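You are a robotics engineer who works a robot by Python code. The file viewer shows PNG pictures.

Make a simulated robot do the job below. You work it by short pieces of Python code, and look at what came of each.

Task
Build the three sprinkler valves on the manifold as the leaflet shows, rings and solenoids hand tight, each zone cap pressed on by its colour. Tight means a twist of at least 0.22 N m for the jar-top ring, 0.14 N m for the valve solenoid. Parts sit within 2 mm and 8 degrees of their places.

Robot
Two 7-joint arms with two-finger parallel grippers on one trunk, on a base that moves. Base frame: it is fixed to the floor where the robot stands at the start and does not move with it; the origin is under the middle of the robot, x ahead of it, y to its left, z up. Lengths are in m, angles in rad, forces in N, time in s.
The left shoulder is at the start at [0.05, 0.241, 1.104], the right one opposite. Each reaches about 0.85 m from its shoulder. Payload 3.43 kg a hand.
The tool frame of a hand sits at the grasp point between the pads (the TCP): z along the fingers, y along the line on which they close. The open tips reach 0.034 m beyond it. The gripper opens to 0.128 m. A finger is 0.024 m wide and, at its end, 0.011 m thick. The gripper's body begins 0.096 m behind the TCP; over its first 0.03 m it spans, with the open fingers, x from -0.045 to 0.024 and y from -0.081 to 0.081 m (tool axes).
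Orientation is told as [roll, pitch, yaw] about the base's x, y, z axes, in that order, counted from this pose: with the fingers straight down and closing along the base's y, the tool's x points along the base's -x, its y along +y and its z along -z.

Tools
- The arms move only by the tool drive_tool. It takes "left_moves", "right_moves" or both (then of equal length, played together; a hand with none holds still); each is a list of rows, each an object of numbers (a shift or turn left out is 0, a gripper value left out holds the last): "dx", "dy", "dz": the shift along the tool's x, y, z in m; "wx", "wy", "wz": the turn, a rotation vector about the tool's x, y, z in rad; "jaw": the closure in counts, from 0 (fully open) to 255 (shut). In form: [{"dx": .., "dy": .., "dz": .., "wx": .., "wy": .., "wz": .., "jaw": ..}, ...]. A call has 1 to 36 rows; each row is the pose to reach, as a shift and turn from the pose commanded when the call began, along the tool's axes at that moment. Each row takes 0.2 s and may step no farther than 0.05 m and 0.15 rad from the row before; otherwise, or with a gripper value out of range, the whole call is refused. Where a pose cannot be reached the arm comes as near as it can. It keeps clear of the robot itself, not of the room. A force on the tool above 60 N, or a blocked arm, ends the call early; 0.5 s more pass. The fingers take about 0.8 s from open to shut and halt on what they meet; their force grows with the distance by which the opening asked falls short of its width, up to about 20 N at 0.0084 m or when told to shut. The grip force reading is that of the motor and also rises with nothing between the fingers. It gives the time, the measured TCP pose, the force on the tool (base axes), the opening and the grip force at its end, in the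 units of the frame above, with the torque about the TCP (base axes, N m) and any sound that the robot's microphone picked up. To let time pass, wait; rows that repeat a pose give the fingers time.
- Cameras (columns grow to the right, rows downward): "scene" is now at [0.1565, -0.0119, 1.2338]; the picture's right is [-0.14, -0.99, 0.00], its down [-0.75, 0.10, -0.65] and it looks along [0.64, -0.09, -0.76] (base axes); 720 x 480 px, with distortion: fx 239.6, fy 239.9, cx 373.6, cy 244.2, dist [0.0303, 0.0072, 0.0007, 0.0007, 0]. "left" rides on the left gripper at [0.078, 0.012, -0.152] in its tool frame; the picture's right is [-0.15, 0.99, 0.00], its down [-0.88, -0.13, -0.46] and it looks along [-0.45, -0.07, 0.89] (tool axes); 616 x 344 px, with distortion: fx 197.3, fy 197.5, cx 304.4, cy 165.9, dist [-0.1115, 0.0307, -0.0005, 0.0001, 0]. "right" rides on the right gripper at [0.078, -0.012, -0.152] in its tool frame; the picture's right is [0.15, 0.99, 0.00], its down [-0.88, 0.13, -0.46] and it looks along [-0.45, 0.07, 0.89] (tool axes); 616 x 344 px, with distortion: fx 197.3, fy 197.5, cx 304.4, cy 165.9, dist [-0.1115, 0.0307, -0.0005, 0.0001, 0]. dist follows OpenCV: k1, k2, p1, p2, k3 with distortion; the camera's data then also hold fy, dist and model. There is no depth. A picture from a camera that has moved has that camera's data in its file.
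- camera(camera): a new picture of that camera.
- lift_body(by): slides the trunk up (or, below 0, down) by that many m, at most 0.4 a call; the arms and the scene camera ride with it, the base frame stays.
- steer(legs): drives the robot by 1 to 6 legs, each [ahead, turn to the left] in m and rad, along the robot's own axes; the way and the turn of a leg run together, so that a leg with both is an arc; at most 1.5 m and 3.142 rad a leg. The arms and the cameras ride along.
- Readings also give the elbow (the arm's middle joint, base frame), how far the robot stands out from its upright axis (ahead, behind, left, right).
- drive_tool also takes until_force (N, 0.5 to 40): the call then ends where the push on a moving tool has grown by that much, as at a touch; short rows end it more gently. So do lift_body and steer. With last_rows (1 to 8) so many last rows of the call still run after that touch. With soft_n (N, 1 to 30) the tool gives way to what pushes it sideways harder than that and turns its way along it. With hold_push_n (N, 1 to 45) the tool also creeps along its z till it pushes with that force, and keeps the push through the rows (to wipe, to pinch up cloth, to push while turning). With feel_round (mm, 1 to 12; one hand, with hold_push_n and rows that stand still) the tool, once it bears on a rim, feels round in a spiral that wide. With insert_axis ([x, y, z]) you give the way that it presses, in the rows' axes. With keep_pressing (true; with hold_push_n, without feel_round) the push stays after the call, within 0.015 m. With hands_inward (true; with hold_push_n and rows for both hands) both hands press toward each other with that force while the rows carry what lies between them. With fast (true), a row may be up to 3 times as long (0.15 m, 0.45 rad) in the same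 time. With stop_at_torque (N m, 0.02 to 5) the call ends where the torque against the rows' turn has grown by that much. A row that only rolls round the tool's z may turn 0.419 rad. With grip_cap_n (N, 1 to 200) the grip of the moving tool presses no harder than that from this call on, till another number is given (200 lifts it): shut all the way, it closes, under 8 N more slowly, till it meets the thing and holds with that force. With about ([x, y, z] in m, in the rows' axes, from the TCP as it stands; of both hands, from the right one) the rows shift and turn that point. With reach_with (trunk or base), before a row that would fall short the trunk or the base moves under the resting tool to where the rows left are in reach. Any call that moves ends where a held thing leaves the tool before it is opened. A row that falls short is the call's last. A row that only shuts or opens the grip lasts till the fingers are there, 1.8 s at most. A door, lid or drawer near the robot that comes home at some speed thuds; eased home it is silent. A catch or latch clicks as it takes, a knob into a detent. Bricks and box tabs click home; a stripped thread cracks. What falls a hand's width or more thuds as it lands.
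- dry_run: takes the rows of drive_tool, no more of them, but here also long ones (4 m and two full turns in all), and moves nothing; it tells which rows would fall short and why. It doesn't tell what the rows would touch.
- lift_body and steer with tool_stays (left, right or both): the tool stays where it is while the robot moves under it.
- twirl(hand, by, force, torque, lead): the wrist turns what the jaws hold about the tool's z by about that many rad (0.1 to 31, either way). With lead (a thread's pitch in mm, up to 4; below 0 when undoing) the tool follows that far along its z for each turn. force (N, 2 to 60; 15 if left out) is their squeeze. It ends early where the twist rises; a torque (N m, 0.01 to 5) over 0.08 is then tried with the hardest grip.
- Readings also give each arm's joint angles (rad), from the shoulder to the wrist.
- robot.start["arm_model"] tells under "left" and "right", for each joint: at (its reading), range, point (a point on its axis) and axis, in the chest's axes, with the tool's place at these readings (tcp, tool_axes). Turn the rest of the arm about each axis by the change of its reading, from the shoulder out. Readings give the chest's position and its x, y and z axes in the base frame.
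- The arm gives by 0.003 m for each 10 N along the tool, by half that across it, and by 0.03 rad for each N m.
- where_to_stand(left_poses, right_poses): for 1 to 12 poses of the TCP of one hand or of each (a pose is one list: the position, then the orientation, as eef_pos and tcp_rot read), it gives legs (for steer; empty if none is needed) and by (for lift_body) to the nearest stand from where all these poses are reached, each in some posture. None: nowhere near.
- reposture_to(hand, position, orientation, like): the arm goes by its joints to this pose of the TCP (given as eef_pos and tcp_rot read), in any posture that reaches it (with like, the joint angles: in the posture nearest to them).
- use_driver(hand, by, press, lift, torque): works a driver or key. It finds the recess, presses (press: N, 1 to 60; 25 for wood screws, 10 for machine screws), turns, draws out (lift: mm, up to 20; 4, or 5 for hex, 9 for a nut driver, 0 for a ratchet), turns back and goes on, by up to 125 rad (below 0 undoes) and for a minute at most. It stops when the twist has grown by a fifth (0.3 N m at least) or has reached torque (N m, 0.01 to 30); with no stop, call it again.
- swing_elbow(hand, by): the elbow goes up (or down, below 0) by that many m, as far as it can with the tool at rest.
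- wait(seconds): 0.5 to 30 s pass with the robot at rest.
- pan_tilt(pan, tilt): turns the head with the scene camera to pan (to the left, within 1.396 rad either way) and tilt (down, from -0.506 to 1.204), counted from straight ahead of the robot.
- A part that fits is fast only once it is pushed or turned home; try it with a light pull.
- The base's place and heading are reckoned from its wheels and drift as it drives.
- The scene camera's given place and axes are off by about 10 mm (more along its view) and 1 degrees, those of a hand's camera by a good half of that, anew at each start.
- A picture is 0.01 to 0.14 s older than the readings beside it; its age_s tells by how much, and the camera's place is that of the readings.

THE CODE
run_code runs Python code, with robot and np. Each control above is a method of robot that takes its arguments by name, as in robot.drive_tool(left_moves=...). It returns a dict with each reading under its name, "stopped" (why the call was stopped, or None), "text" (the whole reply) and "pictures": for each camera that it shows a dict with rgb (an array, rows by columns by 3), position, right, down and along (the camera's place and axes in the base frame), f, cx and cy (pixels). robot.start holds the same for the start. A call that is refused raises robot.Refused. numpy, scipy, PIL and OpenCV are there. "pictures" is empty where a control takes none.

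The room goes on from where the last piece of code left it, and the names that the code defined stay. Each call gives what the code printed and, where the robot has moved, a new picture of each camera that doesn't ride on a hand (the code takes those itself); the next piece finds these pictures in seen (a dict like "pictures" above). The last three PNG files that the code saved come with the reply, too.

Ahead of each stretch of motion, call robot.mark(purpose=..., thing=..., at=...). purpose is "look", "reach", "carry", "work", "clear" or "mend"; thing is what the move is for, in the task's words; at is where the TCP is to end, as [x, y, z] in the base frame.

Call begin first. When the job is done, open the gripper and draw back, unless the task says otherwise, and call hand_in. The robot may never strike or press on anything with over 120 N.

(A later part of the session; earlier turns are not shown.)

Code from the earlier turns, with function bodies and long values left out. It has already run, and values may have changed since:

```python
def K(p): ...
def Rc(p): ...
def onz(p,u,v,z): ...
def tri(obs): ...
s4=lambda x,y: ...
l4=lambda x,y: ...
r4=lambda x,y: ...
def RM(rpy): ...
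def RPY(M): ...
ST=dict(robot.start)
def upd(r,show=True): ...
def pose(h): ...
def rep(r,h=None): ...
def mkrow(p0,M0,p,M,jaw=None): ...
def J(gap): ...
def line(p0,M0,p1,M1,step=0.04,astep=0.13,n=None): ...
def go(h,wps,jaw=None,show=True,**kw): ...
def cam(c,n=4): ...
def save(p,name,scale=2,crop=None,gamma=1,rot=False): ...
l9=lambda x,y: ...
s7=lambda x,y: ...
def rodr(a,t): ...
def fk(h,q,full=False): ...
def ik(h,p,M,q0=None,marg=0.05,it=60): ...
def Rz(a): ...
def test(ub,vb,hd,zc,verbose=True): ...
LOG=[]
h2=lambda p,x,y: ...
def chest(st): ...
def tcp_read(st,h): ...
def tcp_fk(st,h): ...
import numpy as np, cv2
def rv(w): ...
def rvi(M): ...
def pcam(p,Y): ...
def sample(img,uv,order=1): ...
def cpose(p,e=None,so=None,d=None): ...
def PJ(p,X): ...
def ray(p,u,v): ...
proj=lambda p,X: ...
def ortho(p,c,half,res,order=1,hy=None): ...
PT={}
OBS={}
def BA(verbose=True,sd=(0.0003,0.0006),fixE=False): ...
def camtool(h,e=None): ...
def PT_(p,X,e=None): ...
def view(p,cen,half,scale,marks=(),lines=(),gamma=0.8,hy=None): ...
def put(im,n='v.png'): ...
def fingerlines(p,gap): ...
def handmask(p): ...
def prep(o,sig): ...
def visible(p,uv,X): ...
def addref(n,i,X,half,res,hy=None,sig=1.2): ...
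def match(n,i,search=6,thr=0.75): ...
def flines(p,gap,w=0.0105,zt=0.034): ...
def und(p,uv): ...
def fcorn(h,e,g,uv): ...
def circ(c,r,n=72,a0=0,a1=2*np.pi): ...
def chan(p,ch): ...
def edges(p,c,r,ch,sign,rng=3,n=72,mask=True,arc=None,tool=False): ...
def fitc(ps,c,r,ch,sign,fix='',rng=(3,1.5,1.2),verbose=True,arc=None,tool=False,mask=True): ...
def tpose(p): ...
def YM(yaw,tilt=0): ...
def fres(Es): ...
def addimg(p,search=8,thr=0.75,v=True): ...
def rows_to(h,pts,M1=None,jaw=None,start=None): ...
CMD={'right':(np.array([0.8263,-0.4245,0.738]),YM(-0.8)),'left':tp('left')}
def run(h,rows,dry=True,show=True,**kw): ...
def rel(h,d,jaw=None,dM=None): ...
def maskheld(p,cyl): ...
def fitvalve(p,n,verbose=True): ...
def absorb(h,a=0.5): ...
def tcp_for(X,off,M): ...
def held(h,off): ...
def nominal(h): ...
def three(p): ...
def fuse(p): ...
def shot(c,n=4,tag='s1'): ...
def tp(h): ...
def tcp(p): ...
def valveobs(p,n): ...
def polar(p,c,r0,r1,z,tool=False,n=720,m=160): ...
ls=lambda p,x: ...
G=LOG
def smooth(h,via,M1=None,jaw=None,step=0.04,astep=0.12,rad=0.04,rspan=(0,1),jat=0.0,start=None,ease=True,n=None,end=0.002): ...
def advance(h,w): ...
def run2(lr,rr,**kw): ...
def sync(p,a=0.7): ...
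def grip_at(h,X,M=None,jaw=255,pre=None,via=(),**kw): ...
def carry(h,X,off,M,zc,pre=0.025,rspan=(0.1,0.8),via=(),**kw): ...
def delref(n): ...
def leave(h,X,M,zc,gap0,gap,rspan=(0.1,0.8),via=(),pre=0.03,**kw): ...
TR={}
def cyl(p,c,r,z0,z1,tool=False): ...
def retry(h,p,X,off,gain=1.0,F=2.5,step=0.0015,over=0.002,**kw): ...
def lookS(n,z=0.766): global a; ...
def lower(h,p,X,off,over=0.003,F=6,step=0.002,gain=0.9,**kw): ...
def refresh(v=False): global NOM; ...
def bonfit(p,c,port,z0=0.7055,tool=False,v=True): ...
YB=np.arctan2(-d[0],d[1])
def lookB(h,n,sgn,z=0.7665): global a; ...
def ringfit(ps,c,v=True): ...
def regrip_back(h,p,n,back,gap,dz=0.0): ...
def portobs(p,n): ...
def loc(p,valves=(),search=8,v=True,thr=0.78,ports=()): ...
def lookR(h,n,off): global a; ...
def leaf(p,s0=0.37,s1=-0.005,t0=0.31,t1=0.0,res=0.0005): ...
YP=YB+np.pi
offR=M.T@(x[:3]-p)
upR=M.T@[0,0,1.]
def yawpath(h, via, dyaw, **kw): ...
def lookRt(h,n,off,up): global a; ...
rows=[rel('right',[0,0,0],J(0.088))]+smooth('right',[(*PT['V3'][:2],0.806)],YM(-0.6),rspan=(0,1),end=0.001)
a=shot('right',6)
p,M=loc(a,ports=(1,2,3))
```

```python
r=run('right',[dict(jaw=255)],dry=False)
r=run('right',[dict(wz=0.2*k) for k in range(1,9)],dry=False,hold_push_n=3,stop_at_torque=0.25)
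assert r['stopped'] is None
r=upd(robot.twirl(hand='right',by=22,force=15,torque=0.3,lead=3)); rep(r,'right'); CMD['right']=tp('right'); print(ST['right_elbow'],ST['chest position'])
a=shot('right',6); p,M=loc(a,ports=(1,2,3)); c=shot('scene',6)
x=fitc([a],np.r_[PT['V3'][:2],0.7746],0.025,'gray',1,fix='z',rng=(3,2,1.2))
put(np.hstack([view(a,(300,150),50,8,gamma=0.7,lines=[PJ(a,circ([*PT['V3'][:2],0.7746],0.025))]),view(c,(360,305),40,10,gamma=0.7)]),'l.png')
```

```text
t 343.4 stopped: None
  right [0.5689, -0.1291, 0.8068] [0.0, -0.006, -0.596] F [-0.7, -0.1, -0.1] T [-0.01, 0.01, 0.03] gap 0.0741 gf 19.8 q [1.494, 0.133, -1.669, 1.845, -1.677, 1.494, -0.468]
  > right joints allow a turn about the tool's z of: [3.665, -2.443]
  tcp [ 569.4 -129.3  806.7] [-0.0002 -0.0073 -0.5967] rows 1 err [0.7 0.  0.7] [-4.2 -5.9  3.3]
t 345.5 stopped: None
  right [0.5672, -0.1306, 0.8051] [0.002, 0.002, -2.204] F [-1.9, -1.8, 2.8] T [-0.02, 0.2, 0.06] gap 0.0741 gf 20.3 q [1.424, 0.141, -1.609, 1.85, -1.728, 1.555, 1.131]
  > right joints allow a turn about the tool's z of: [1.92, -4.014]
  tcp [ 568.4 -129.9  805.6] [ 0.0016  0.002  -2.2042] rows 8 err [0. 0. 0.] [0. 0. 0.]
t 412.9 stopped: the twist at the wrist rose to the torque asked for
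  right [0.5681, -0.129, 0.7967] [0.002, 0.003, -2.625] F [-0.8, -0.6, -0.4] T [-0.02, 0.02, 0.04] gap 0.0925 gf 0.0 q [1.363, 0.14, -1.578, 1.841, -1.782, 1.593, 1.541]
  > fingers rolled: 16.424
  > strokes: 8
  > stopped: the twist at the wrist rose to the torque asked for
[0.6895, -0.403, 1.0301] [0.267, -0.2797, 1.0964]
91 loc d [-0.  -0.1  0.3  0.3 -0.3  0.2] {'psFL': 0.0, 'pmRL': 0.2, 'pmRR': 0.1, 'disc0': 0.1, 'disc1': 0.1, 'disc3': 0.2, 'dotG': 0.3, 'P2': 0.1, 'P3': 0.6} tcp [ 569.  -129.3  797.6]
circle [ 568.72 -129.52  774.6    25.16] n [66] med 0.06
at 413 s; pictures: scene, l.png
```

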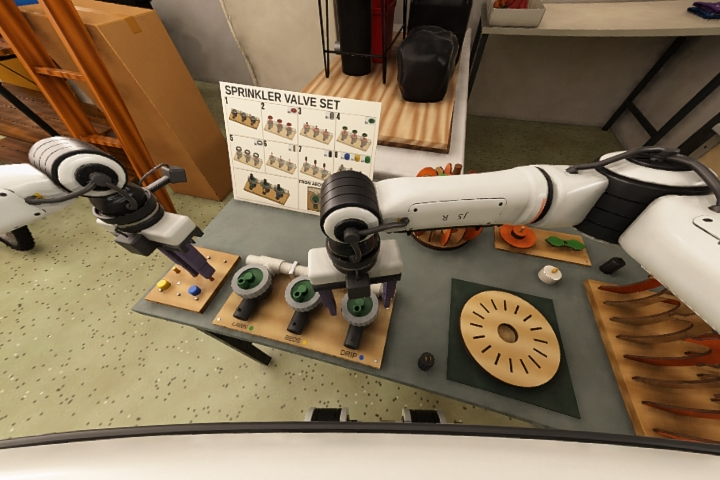

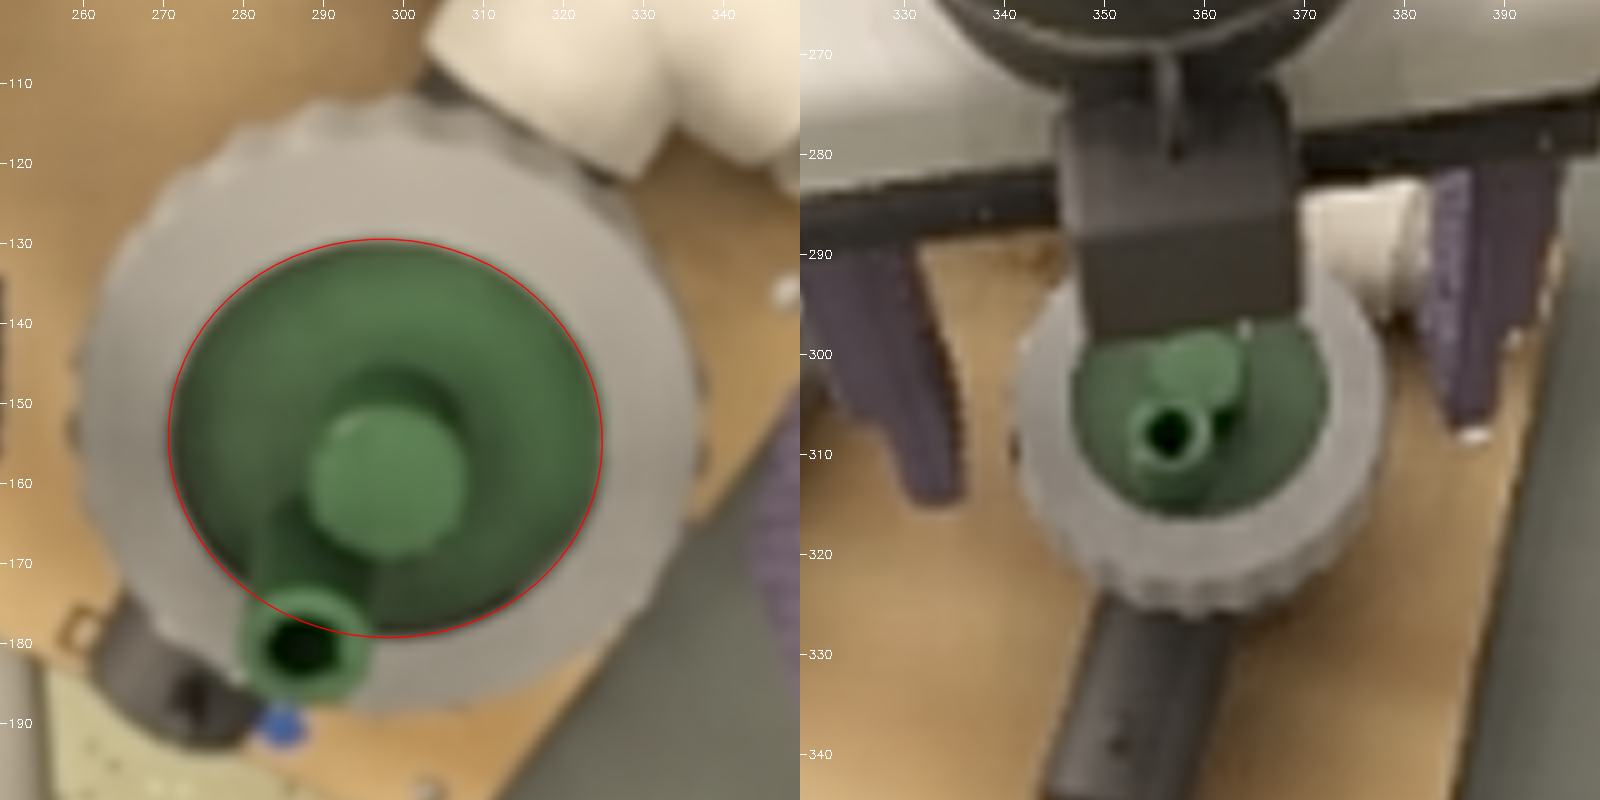

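```python
for n in(3,):
    for k in [k for k in OBS if k[0]=='P3' and k[1]<88]: OBS.pop(k)
    [portobs(G[i],3) for i in(88,89,90,91,92)]
for i in (81,82,90,92): [portobs(G[i],n) for n in(1,2,3)]
refresh(); print([(PT['P%d'%n]*1000).round(1) for n in(1,2,3)])
s1,e=tri([(G[32],289.7,44.7),(G[19],199.5,152.5),(G[67],398.5,191.5),(G[26],426,359)]); print(s1,e)
s3,e=tri([(G[28],309.6,103.2),(G[12],145,136),(G[26],617.5,262)]); print(s3,e)
s2,e=tri([(G[28],450.3,46.5),(G[12],219.5,210),(G[26],521,209.5)]); print(s2,e)
put(np.vstack([np.hstack([view(G[i],PJ(G[i],s_-[0,0,0.018]),24,10,gamma=0.5,lines=cyl(G[i],s_,0.0115,0.701,0.741)) for i,s_ in row]) for row in(((32,s1),(19,s1),(67,s1)),((28,s2),(28,s3),(63,s3)))]))
p0=CMD['right'][0]
for yw in(-1.0,-2.6): print(robot.dry_run(right_moves=smooth('right',[np.r_[p0[:2],0.9],(*PT['P2'][:2],0.9),(*PT['P2'][:2],0.83)],YM(yw)))['text'])
```

```text
{'left': array([  72.2,    6.7, -143.7]), 'right': array([  74.1,   -4.7, -142.9])} [array([539.4, 104.7, 761.7]), array([553.9, -12.5, 761.9]), array([ 568.7, -129.3,  762.1])]
[array([522.1, 102.7, 794.7]), array([536.8, -14.1, 794.5]), array([ 552.1, -131.4,  794.5])]
[ 0.5291 -0.2778  0.7406] [array([ 2.2, -0.1]), array([ 1.1, -0.7]), array([2.8, 0.2]), array([-0.1,  0.8])]
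[ 0.8959 -0.6349  0.7445] [array([-0.2,  0.1]), array([0.4, 0.4]), array([0.4, 0.2])]
[ 1.0103 -0.4342  0.7367] [array([-0.6,  0.1]), array([0.1, 0.2]), array([ 0. , -0.1])]
every row is in reach
every row is in reach
at 413 s; pictures: scene, v.png
```

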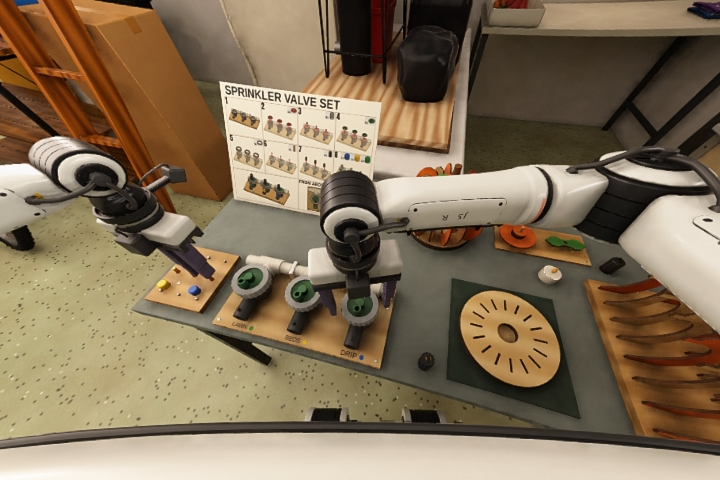

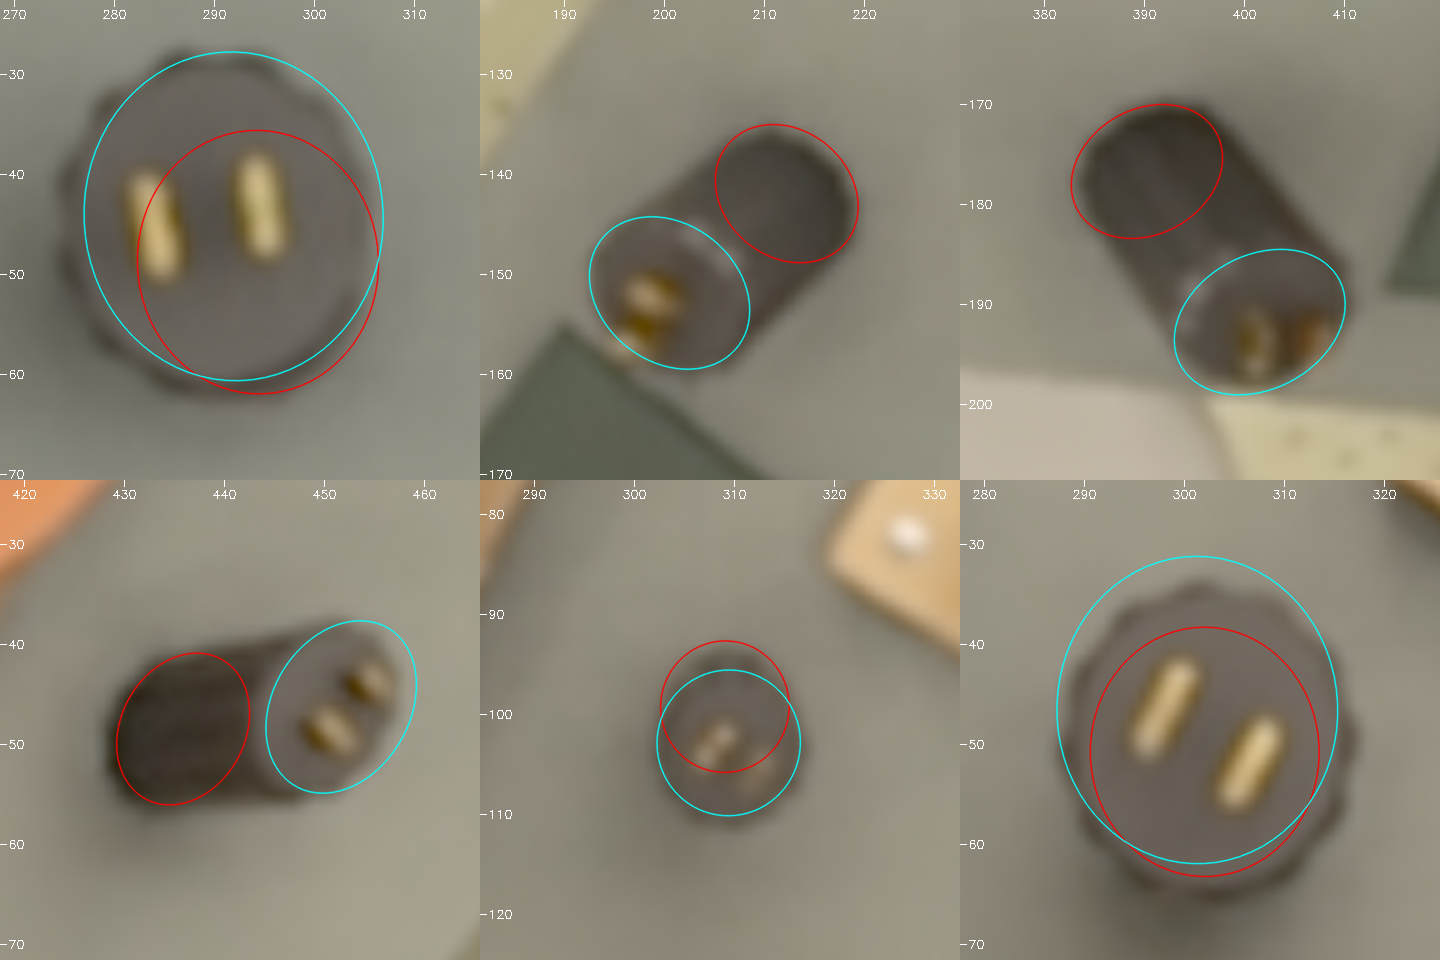

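```python
S=shot('scene',4)
put(np.clip(S['rgb'],0,255).astype(np.uint8),'s.png')
aL2=shot('left',6); loc(aL2)
put(view(aL2,(308,172),308,2,hy=172),'l.png')
c=PJ(aL2,TR['p1'])[0] if np.ndim(PJ(aL2,TR['p1']))>1 else PJ(aL2,TR['p1'])
print(c)
put(view(aL2,c,40,12,lines=cyl(aL2,TR['p1'],0.0035,0.716,0.731)),'v.png')
```

```text
94 loc d [ 0.2  0.8 -0.4 -0.4 -1.1 -0.3] {'psRL': 0.3, 'ptRR': 1.0, 'tW': 0.2, 'tcFL': 0.3} tcp [523.2 227.7 777.5]
[308.5158 143.3131]
at 413 s; pictures: s.png, l.png, v.png
```

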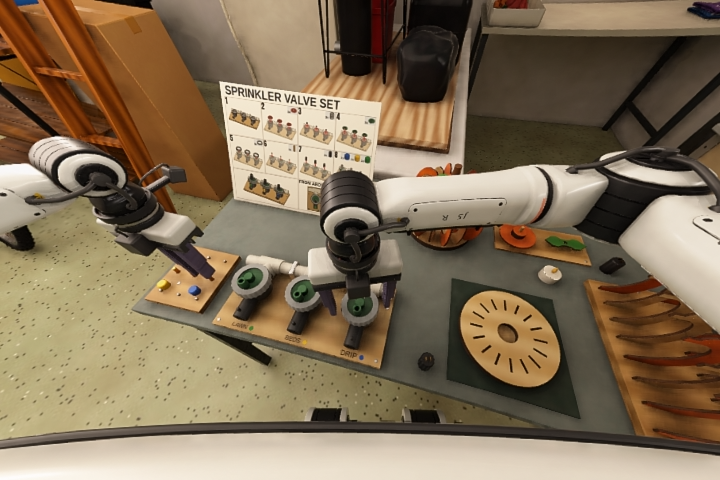

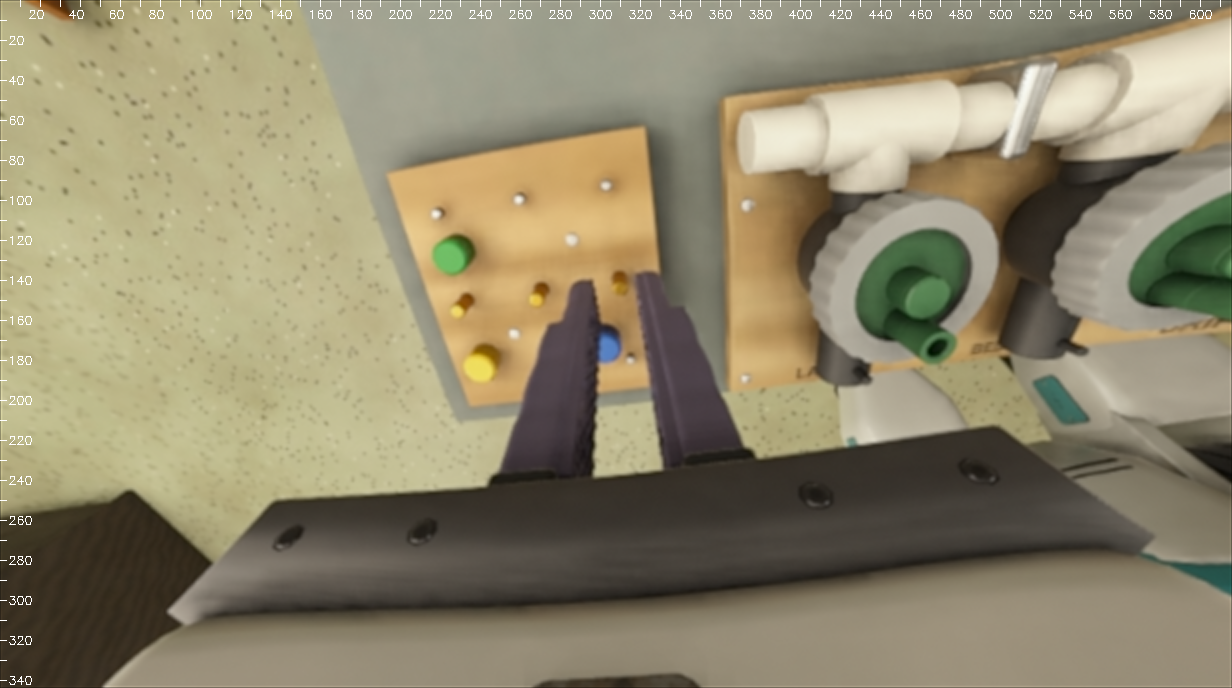

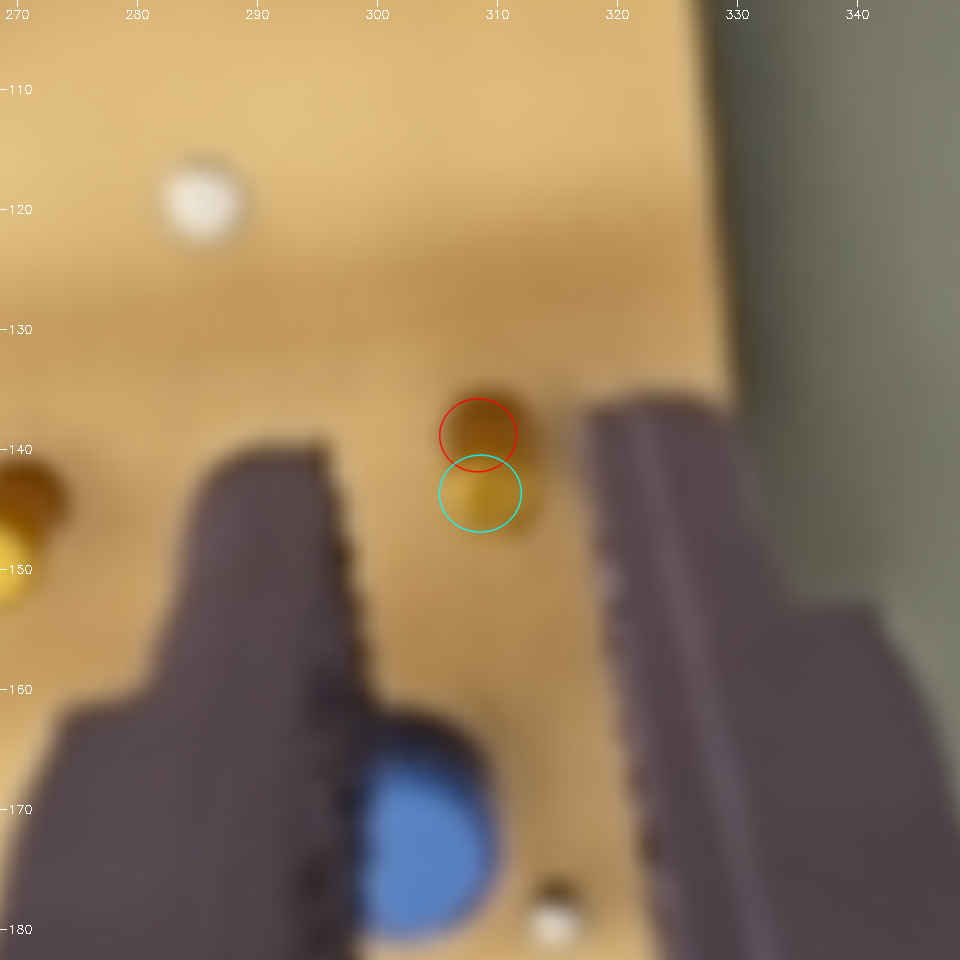

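```python
Lc=np.array([0.86,0.10,0.83])
best=[]
for p in LOG:
    try:
        t,M=cpose(p); q=(Lc-t)@M
        uv=PJ(p,Lc)
        H,W=p['rgb'].shape[:2]
        if q[2]>0.05 and 0<uv[0]<W and 0<uv[1]<H: best.append((round(float(np.linalg.norm(q)),3),p['id'],p['cam'],uv.round(0)))
    except Exception as e: pass
best.sort(key=lambda x:x[0]); print(best[:30])
put(view(S,(300,150),90,6,hy=75),'v.png')
```

```text
[(0.192, 60, 'left', array([170., 333.])), (0.207, 58, 'left', array([191., 284.])), (0.216, 69, 'left', array([ 91., 332.])), (0.234, 64, 'left', array([146., 266.])), (0.284, 54, 'left', array([123., 300.])), (0.374, 44, 'left', array([ 56., 291.])), (0.38, 43, 'left', array([ 76., 277.])), (0.381, 42, 'left', array([ 75., 278.])), (0.385, 41, 'left', array([ 92., 264.])), (0.385, 72, 'left', array([565., 291.])), (0.403, 37, 'left', array([210., 342.])), (0.404, 35, 'left', array([211., 341.])), (0.406, 34, 'left', array([213., 334.])), (0.407, 49, 'left', array([201., 340.])), (0.411, 48, 'left', array([208., 327.])), (0.419, 61, 'left', array([307., 337.])), (0.421, 89, 'right', array([584., 300.])), (0.489, 11, 'left', array([252., 259.])), (0.589, 8, 'left', array([269., 291.])), (0.61, 4, 'left', array([292., 125.])), (0.62, 12, 'right', array([436., 273.])), (0.628, 5, 'left', array([247., 297.])), (0.633, 1, 'left', array([351., 288.])), (0.677, 76, 'scene', array([322., 166.])), (0.677, 82, 'scene', array([322., 166.])), (0.678, 74, 'scene', array([322., 167.])), (0.68, 90, 'scene', array([322., 168.])), (0.68, 92, 'scene', array([322., 168.])), (0.68, 93, 'scene', array([322., 168.])), (0.682, 13, 'scene', array([322., 169.]))]
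at 413 s; pictures: v.png
```

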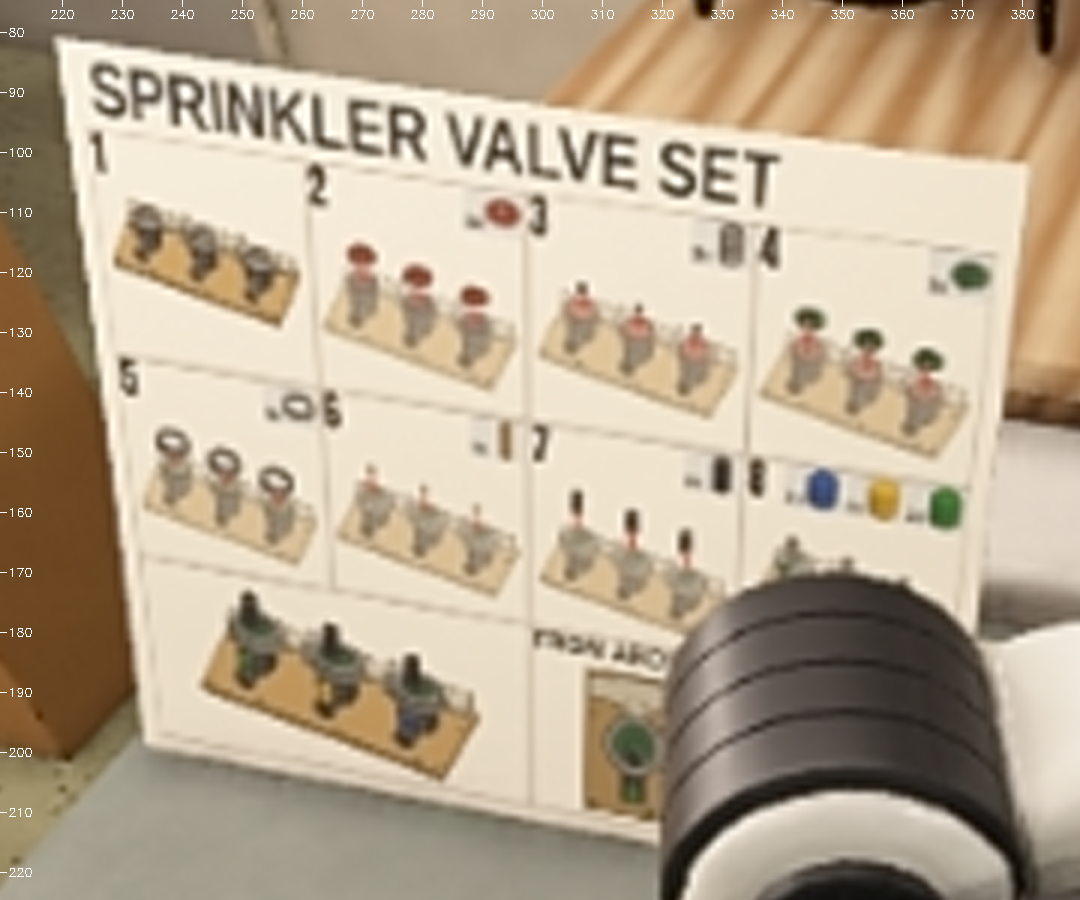

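```python
cand=[]
for p in LOG:
    if p['cam']!='left': continue
    t,M=cpose(p); X=TR['p1']; q=(X-t)@M; uv=PJ(p,X); H,W=p['rgb'].shape[:2]
    if q[2]>0.05 and 8<uv[0]<W-8 and 8<uv[1]<H-8 and not handmask(p)[int(uv[1]),int(uv[0])]:
        cand.append((round(float(np.linalg.norm(q)),3),p['id'],uv.round(0),(t*1000).round(0),'d' in p))
cand.sort(key=lambda x:x[0])
for c in cand[:25]: print(c)
```

```text
(0.172, 40, array([321., 117.]), array([517., 187., 897.]), True)
(0.179, 51, array([262., 115.]), array([486., 190., 901.]), True)
(0.187, 47, array([376., 130.]), array([605., 225., 898.]), True)
(0.192, 45, array([343.,  82.]), array([557., 212., 919.]), True)
(0.195, 38, array([319., 111.]), array([517., 187., 920.]), True)
(0.197, 50, array([264., 111.]), array([484., 190., 919.]), True)
(0.204, 83, array([309., 143.]), array([596., 230., 921.]), True)
(0.204, 94, array([309., 143.]), array([596., 230., 921.]), True)
(0.238, 69, array([543.,  69.]), array([651.,  98., 885.]), True)
(0.247, 80, array([409.,  82.]), array([471., 129., 950.]), True)
(0.26, 81, array([207., 159.]), array([608., 103., 942.]), True)
(0.261, 62, array([413., 125.]), array([463., 103., 952.]), True)
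(0.272, 64, array([486.,  71.]), array([650.,  98., 933.]), True)
(0.274, 37, array([399., 166.]), array([476.,  69., 948.]), True)
(0.275, 35, array([399., 166.]), array([476.,  68., 949.]), True)
(0.28, 61, array([406., 118.]), array([466., 102., 973.]), True)
(0.282, 34, array([396., 163.]), array([476.,  69., 958.]), True)
(0.34, 57, array([129., 158.]), array([622., -10., 953.]), True)
(0.351, 31, array([468., 190.]), array([492., -46., 947.]), True)
(0.357, 56, array([139., 152.]), array([623., -13., 974.]), True)
(0.358, 30, array([462., 186.]), array([492., -46., 959.]), True)
(0.417, 11, array([364., 127.]), array([ 463.,   77., 1114.]), True)
(0.435, 5, array([291., 168.]), array([ 324.,  261., 1115.]), True)
(0.468, 8, array([364., 178.]), array([ 350.,   25., 1114.]), True)
at 413 s; pictures: none, as the robot has not moved
```

```python
def grid(ims,ncol):
    h=max(i.shape[0] for i in ims); w=max(i.shape[1] for i in ims)
    rows=[]
    for k in range(0,len(ims),ncol):
        r=[np.pad(i,((0,h-i.shape[0]),(0,w-i.shape[1]),(0,0))) for i in ims[k:k+ncol]]
        while len(r)<ncol: r.append(np.zeros((h,w,3),np.uint8))
        rows.append(np.hstack(r))
    return np.vstack(rows)
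ims=[]
for n in('p1','p2','p3'):
    for i in(40,51,47,94,69):
        p=LOG[i]; X=TR[n]; c=PJ(p,np.r_[X[:2],0.724])
        ims.append(view(p,c,13,11,lines=cyl(p,X,0.0033,0.716,0.7315)))
put(grid(ims,5),'v.png')
```

```text
at 413 s; pictures: v.png
```

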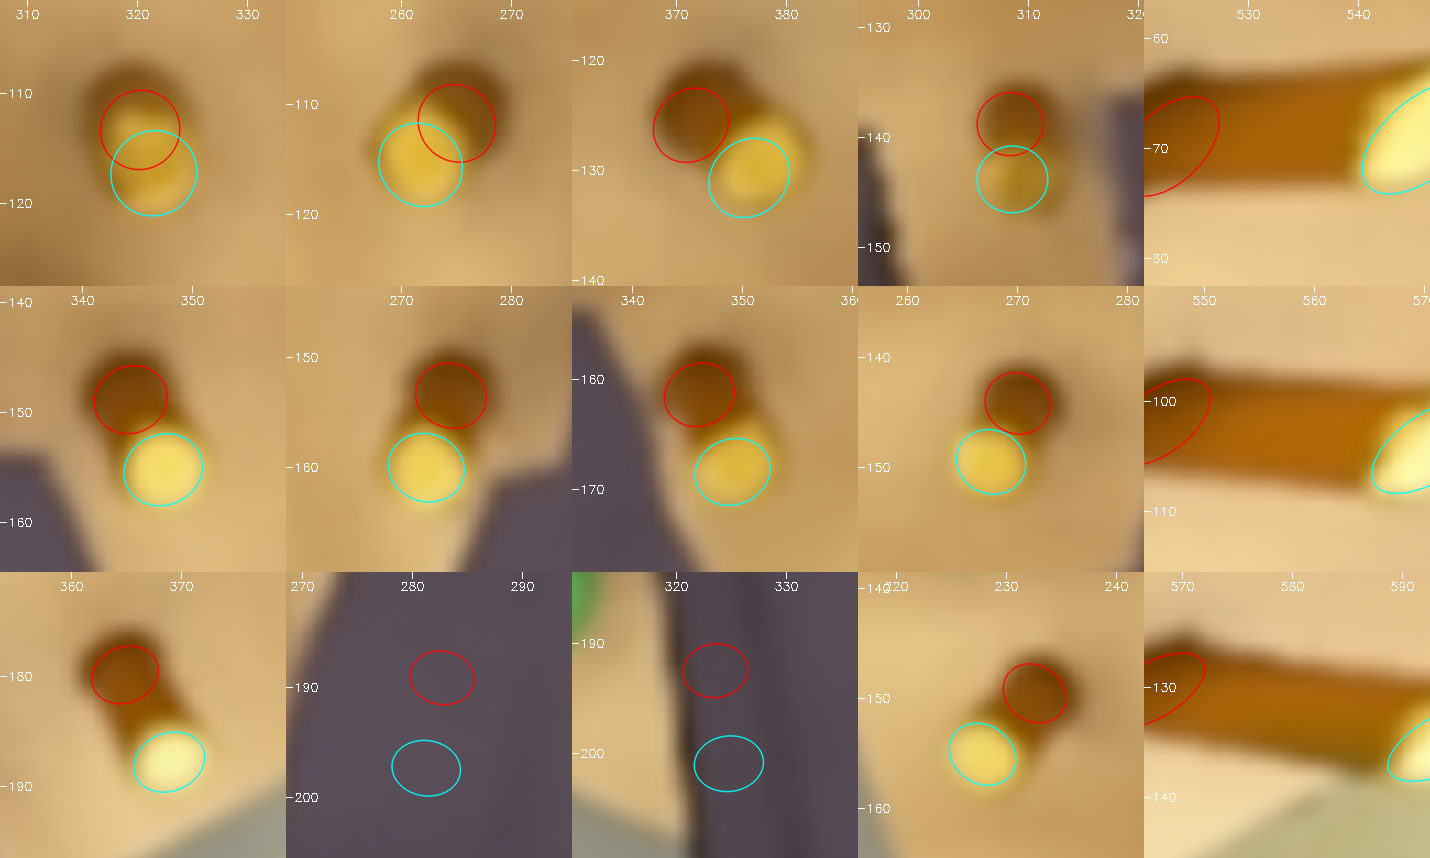

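```python
def yel(a): return a[...,0]+a[...,1]-2*a[...,2]+0.5*a[...,1]
PL={}
for n,ids in(('p1',(40,51,47,69,45,50,38)),('p2',(40,51,47,69,94,45,50,38)),('p3',(40,69,94,38,45))):
    try: PL[n]=fitc([LOG[i] for i in ids],np.r_[TR[n][:2],0.7315],0.0035,yel,-1,rng=(2,1.5,1.2))
    except Exception as e: print(n,e)
p=LOG[69]
L=[]
for n in PL: L+=cyl(p,PL[n],PL[n][3],0.716,PL[n][2])
put(view(p,(560,105),56,10,lines=L,hy=56),'v.png')
```

```text
circle [523.66 226.59 731.45   3.33] n [72, 72, 72, 72, 72, 72, 72] med 0.27
circle [518.44 270.   732.01   3.34] n [40, 27, 0, 67, 70, 72, 0, 0] med 0.19
circle [512.74 313.68 731.77   3.38] n [72, 67, 72, 0, 0] med 0.2
at 413 s; pictures: v.png
```

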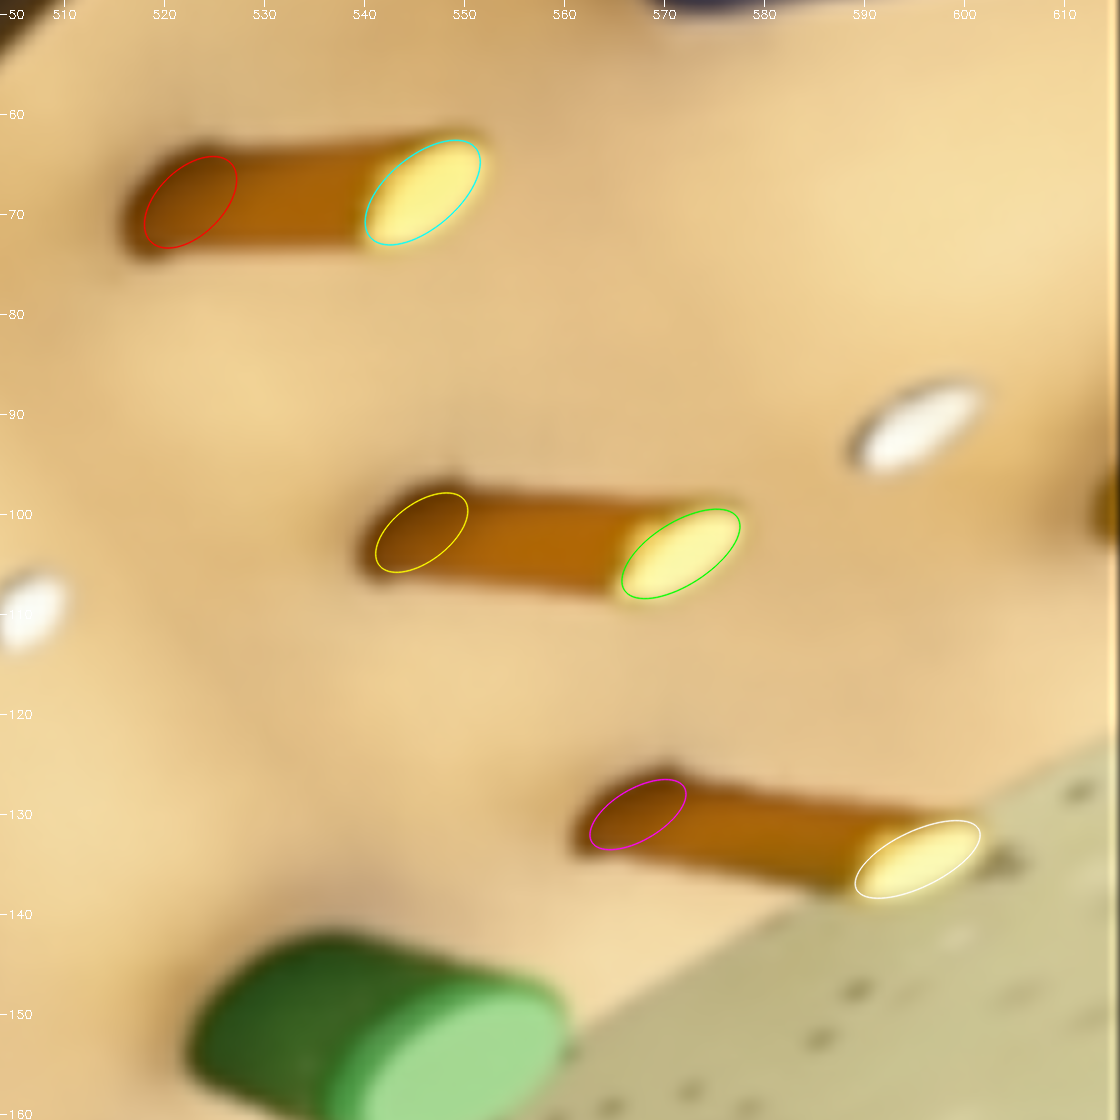

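```python
for n in PL: TR[n]=np.r_[PL[n][:2],0.7317]
sync(aL2,0.9)
X=np.r_[TR['p1'][:2],0.757]
lr=smooth('left',[X],YM(YP),step=0.02,n=4); lr+= [dict(lr[-1],jaw=255)]*4
p0=CMD['right'][0]
rr=smooth('right',[np.r_[p0[:2],0.885],[0.64,-0.26,0.915]],None,n=8,rad=0.035,end=0.01)
for w in rr: print(w)
robot.mark(purpose='reach',thing='plunger',at=X.tolist())
r=run2(lr,rr)
g1=shot('left',5); loc(g1)
```

```text
{'dx': 4e-05, 'dy': 3e-05, 'dz': -0.01395, 'wx': 0.0, 'wy': 0.0, 'wz': 0.0}
{'dx': 0.00013, 'dy': 9e-05, 'dz': -0.04402, 'wx': 0.0, 'wy': 0.0, 'wz': 0.0}
{'dx': 0.00012, 'dy': 0.00734, 'dz': -0.07876, 'wx': 0.0, 'wy': 0.0, 'wz': 0.0}
{'dx': -0.00037, 'dy': 0.03841, 'dz': -0.09528, 'wx': 0.0, 'wy': 0.0, 'wz': 0.0}
{'dx': -0.00097, 'dy': 0.07386, 'dz': -0.10235, 'wx': 0.0, 'wy': 0.0, 'wz': 0.0}
{'dx': -0.00156, 'dy': 0.10931, 'dz': -0.10943, 'wx': 0.0, 'wy': 0.0, 'wz': 0.0}
{'dx': -0.00201, 'dy': 0.13601, 'dz': -0.11475, 'wx': 0.0, 'wy': 0.0, 'wz': 0.0}
{'dx': -0.00223, 'dy': 0.14901, 'dz': -0.11735, 'wx': 0.0, 'wy': 0.0, 'wz': 0.0}
t 415.0 stopped: None
  left [0.5263, 0.2275, 0.758] [-0.004, -0.001, -3.016] F [-1.0, 0.9, -0.6] T [0.04, -0.01, 0.03] gap 0.0064 gf 19.8 q [0.792, 1.19, -0.937, 1.819, -1.857, 1.534, 0.314]
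  right [0.6388, -0.2607, 0.9132] [0.0, 0.003, -2.625] F [0.5, 0.6, -0.2] T [0.02, 0.01, -0.03] gap 0.0925 gf 0.0 q [1.569, 0.621, -1.377, 2.115, -1.475, 1.735, 1.339]
  > left joints allow a turn about the tool's z of: [3.316, -2.967]
  > right joints allow a turn about the tool's z of: [1.571, -4.363]
  left tcp [524.6 226.6 757.9] err [ 1.  -0.   0.9] [ 4.  -0.2  0.2]
  right tcp [ 639.1 -261.   912.4] err [-0.9 -1.  -2.6] [1.6 0.2 1.1]
95 loc d [-0.6 -0.2  0.  -1.5 -0.5 -0.3] {'psFL': 0.2, 'psRL': 0.4, 'ptRR': 0.9, 'tW': 0.1, 'tcFL': 0.3} tcp [524.1 226.2 757.9]
at 415 s; pictures: scene
```

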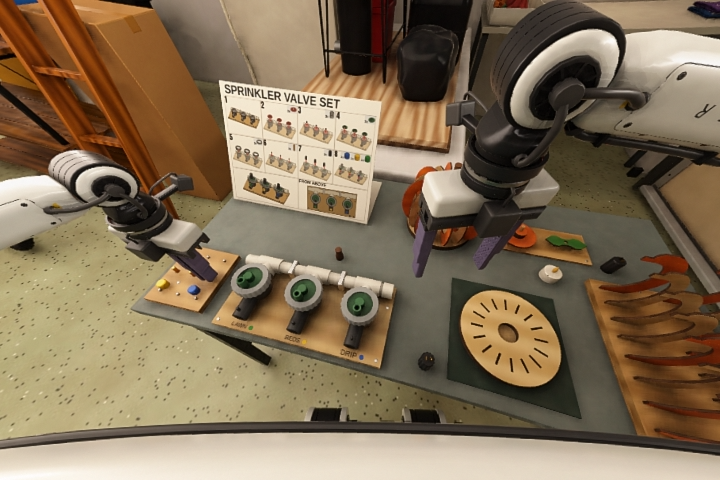

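```python
S=shot('scene',5); loc(S)
s3=np.array([0.897,-0.636]); s2=np.array([1.010,-0.434]); s1=np.array([0.530,-0.278])
L=cyl(S,s3,0.012,0.701,0.74)+cyl(S,s2,0.012,0.701,0.74)
put(view(S,(610,280),110,6,lines=L,hy=80),'v.png')
R1=shot('right',5); loc(R1)
put(view(R1,(308,172),308,2,hy=172,lines=cyl(R1,s1,0.012,0.701,0.74)),'r.png')
put(view(g1,(308,150),50,10),'l.png')
```

```text
Traceback (most recent call last):
  File "code113", line 1, in <module>
    S=shot('scene',5); loc(S)
                       ~~~^^^
  File "code92", line 26, in loc
    if v: print(i,'loc d',(p['d']*1000).round(1),{n:round(float(x),1) for n,x in zip(got,e) if not n.startswith('fl')},'tcp',(tcp(p)[0]*1000).round(1))
                                                                                                                              ~~~^^^
  File "code36", line 28, in tcp
    t,M=cpose(p); tc,Mc=camtool(p['cam']); Rt=M@Mc.T; return t-Rt@tc,Rt
                        ~~~~~~~^^^^^^^^^^
  File "code19", line 13, in camtool
    e=E[h] if e is None else e; t,M=NOM[h]; return t+M@e[:3],M@rv(e[3:])
                                    ~~~^^^
KeyError: 'scene'
at 415 s; pictures: none, as the robot has not moved
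```

```python
s3=np.array([0.897,-0.636]); s2=np.array([1.010,-0.434]); s1=np.array([0.530,-0.278])
L=cyl(S,s3,0.012,0.701,0.74)+cyl(S,s2,0.012,0.701,0.74)
put(view(S,(610,280),110,6,lines=L,hy=80),'v.png')
R1=shot('right',5); loc(R1)
put(view(R1,(308,172),308,2,hy=172,lines=cyl(R1,s1,0.012,0.701,0.74)),'r.png')
put(view(g1,(308,150),50,10),'l.png')
```

```text
97 loc d [ 0.4  0.5  0.1  0.5 -0.6 -0.3] {'psRR': 0.0, 'pmRL': 0.4, 'pmRR': 0.1, 'disc0': 0.0, 'dotY': 0.1, 'dotG': 0.2} tcp [ 639.6 -260.5  912.4]
at 415 s; pictures: v.png, r.png, l.png
```

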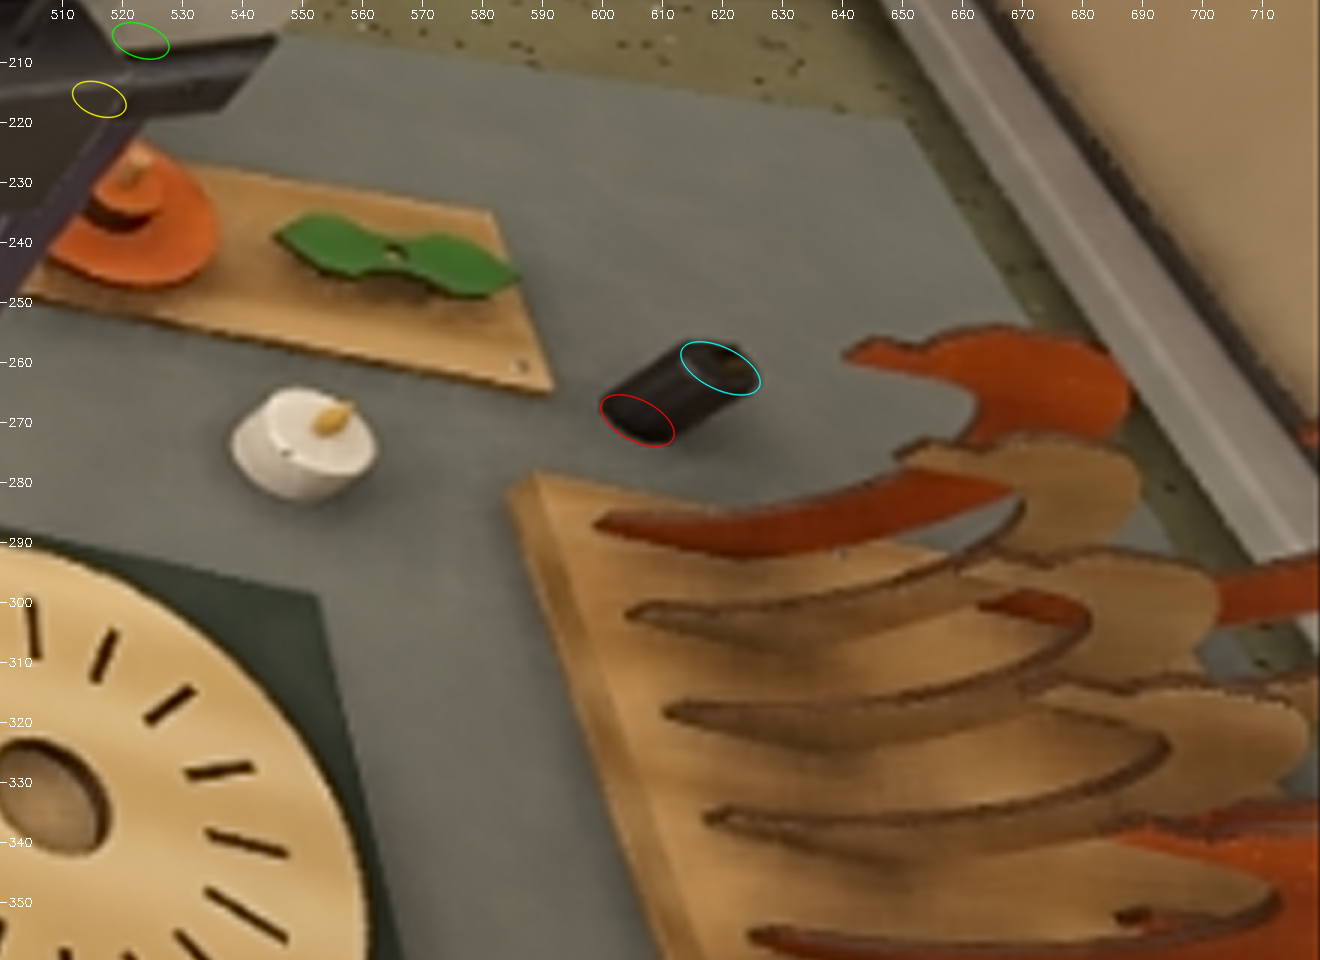

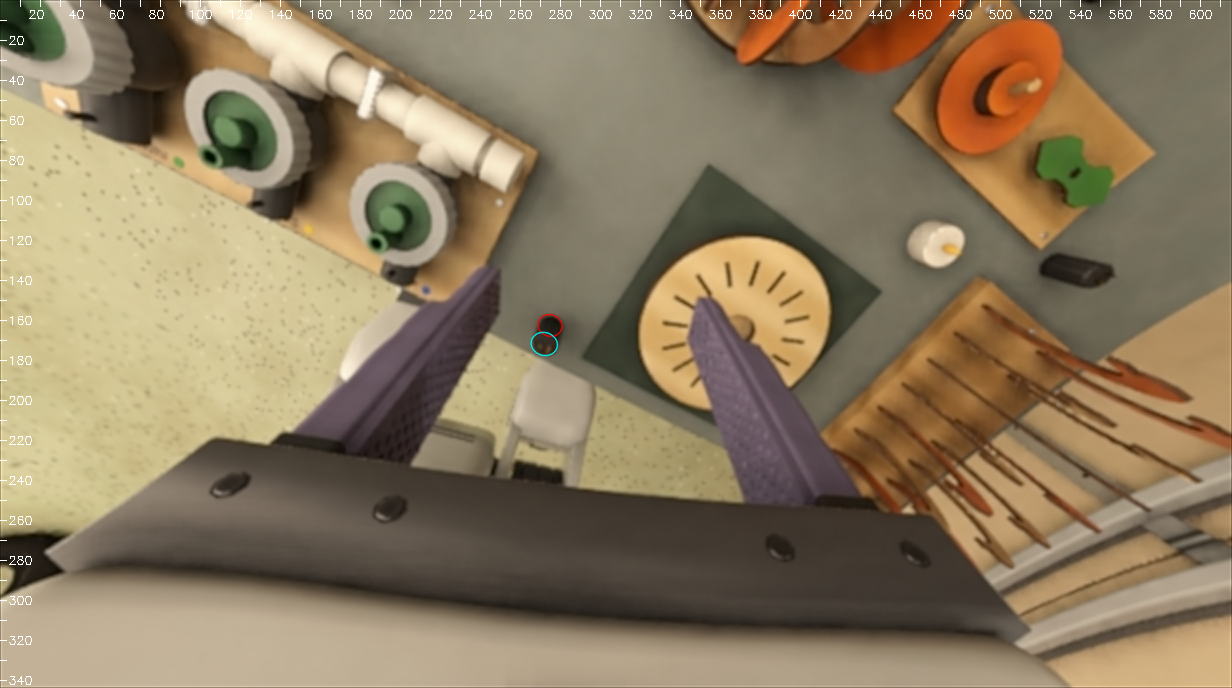

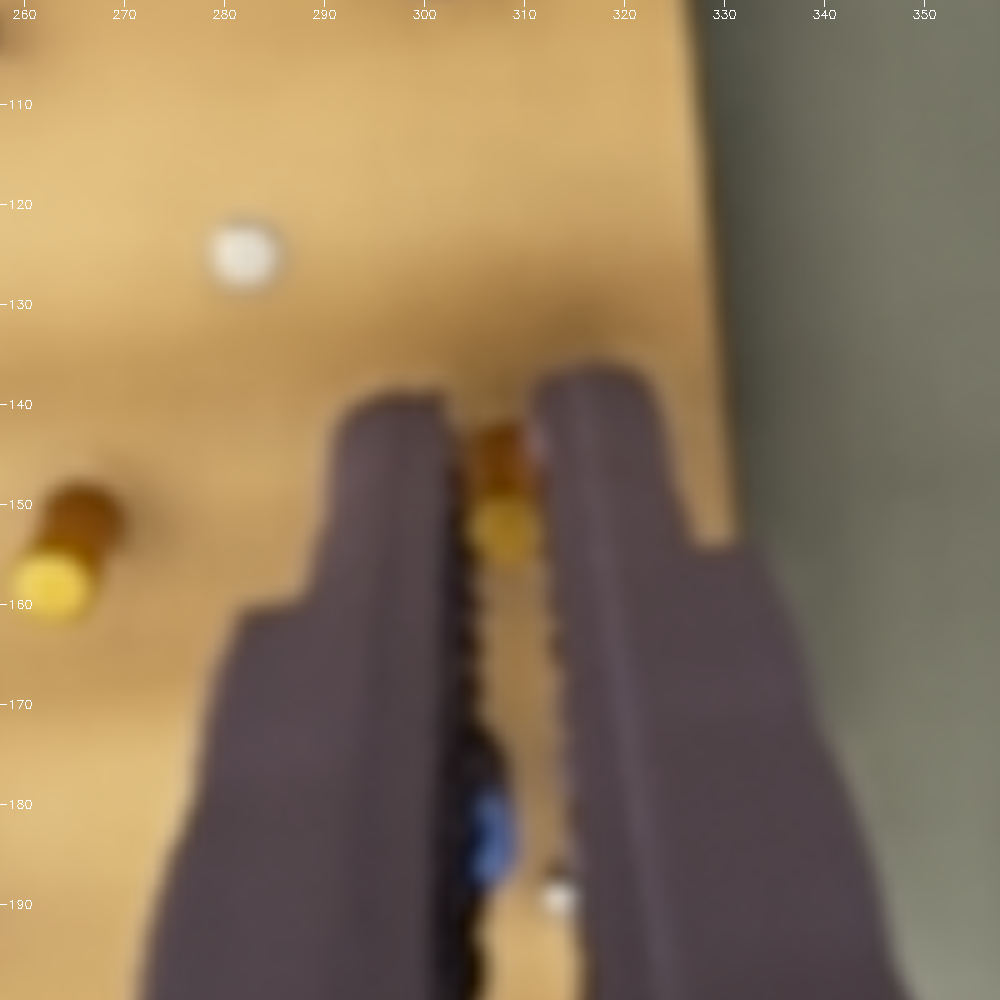

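```python
t,M=tcp(g1); o=M.T@(TR['p1']-t); print('expected top in tool',(o*1000).round(2))
x=fitc([g1],o,0.0035,yel,-1,fix='zr',tool=True,mask=False,rng=(2,1.5))
offT=x[:3].copy()
sync(g1,0.7)
ML=YM(YP)
gl=tcp_for(np.r_[PT['P1'][:2],0.86],[offT[0],-0.0002,0],ML)
p0=CMD['left'][0]
N=16
lr=smooth('left',[np.r_[p0[:2],0.868],np.r_[gl[:2]+0.25*(p0[:2]-gl[:2]),0.868],gl],ML,rad=0.03,end=0.001,n=N)
rr=smooth('right',[[0.76,-0.45,0.925],[0.897,-0.636,0.925],[0.897,-0.636,0.82]],YM(YB-np.pi),jaw=J(0.042),jat=0.1,rspan=(0,0.7),rad=0.04,end=0.003,n=N,step=0.045)
def pathof(h,rows):
    p0,M0=CMD[h]; return np.array([p0+M0@[w.get(k,0) for k in('dx','dy','dz')] for w in rows])
print((pathof('left',lr)*1000).round(0)); P=pathof('right',rr); print((P*1000).round(0)); print(np.linalg.norm(np.diff(P,axis=0),axis=1).max())
print(robot.dry_run(left_moves=lr,right_moves=rr)['text'])
```

```text
expected top in tool [-0.45 -0.34 26.22]
circle [-0.46 -0.53 26.22  3.5 ] n [72] med 0.2
[[524. 226. 766.]
 [524. 226. 780.]
 [524. 226. 802.]
 [524. 226. 826.]
 [524. 225. 850.]
 [524. 208. 866.]
 [523. 184. 868.]
 [523. 160. 868.]
 [523. 138. 867.]
 [523. 124. 865.]
 [523. 115. 863.]
 [523. 110. 862.]
 [523. 107. 861.]
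 [523. 105. 861.]
 [523. 103. 860.]
 [523. 103. 860.]]
[[ 648. -273.  916.]
 [ 666. -301.  917.]
 [ 689. -337.  919.]
 [ 712. -373.  921.]
 [ 734. -409.  923.]
 [ 757. -445.  924.]
 [ 782. -480.  925.]
 [ 807. -514.  925.]
 [ 833. -549.  925.]
 [ 858. -583.  925.]
 [ 883. -617.  923.]
 [ 897. -636.  891.]
 [ 897. -636.  853.]
 [ 897. -636.  833.]
 [ 897. -636.  824.]
 [ 897. -636.  820.]]
0.04262690699546485
every row is in reach
at 415 s; pictures: scene
```

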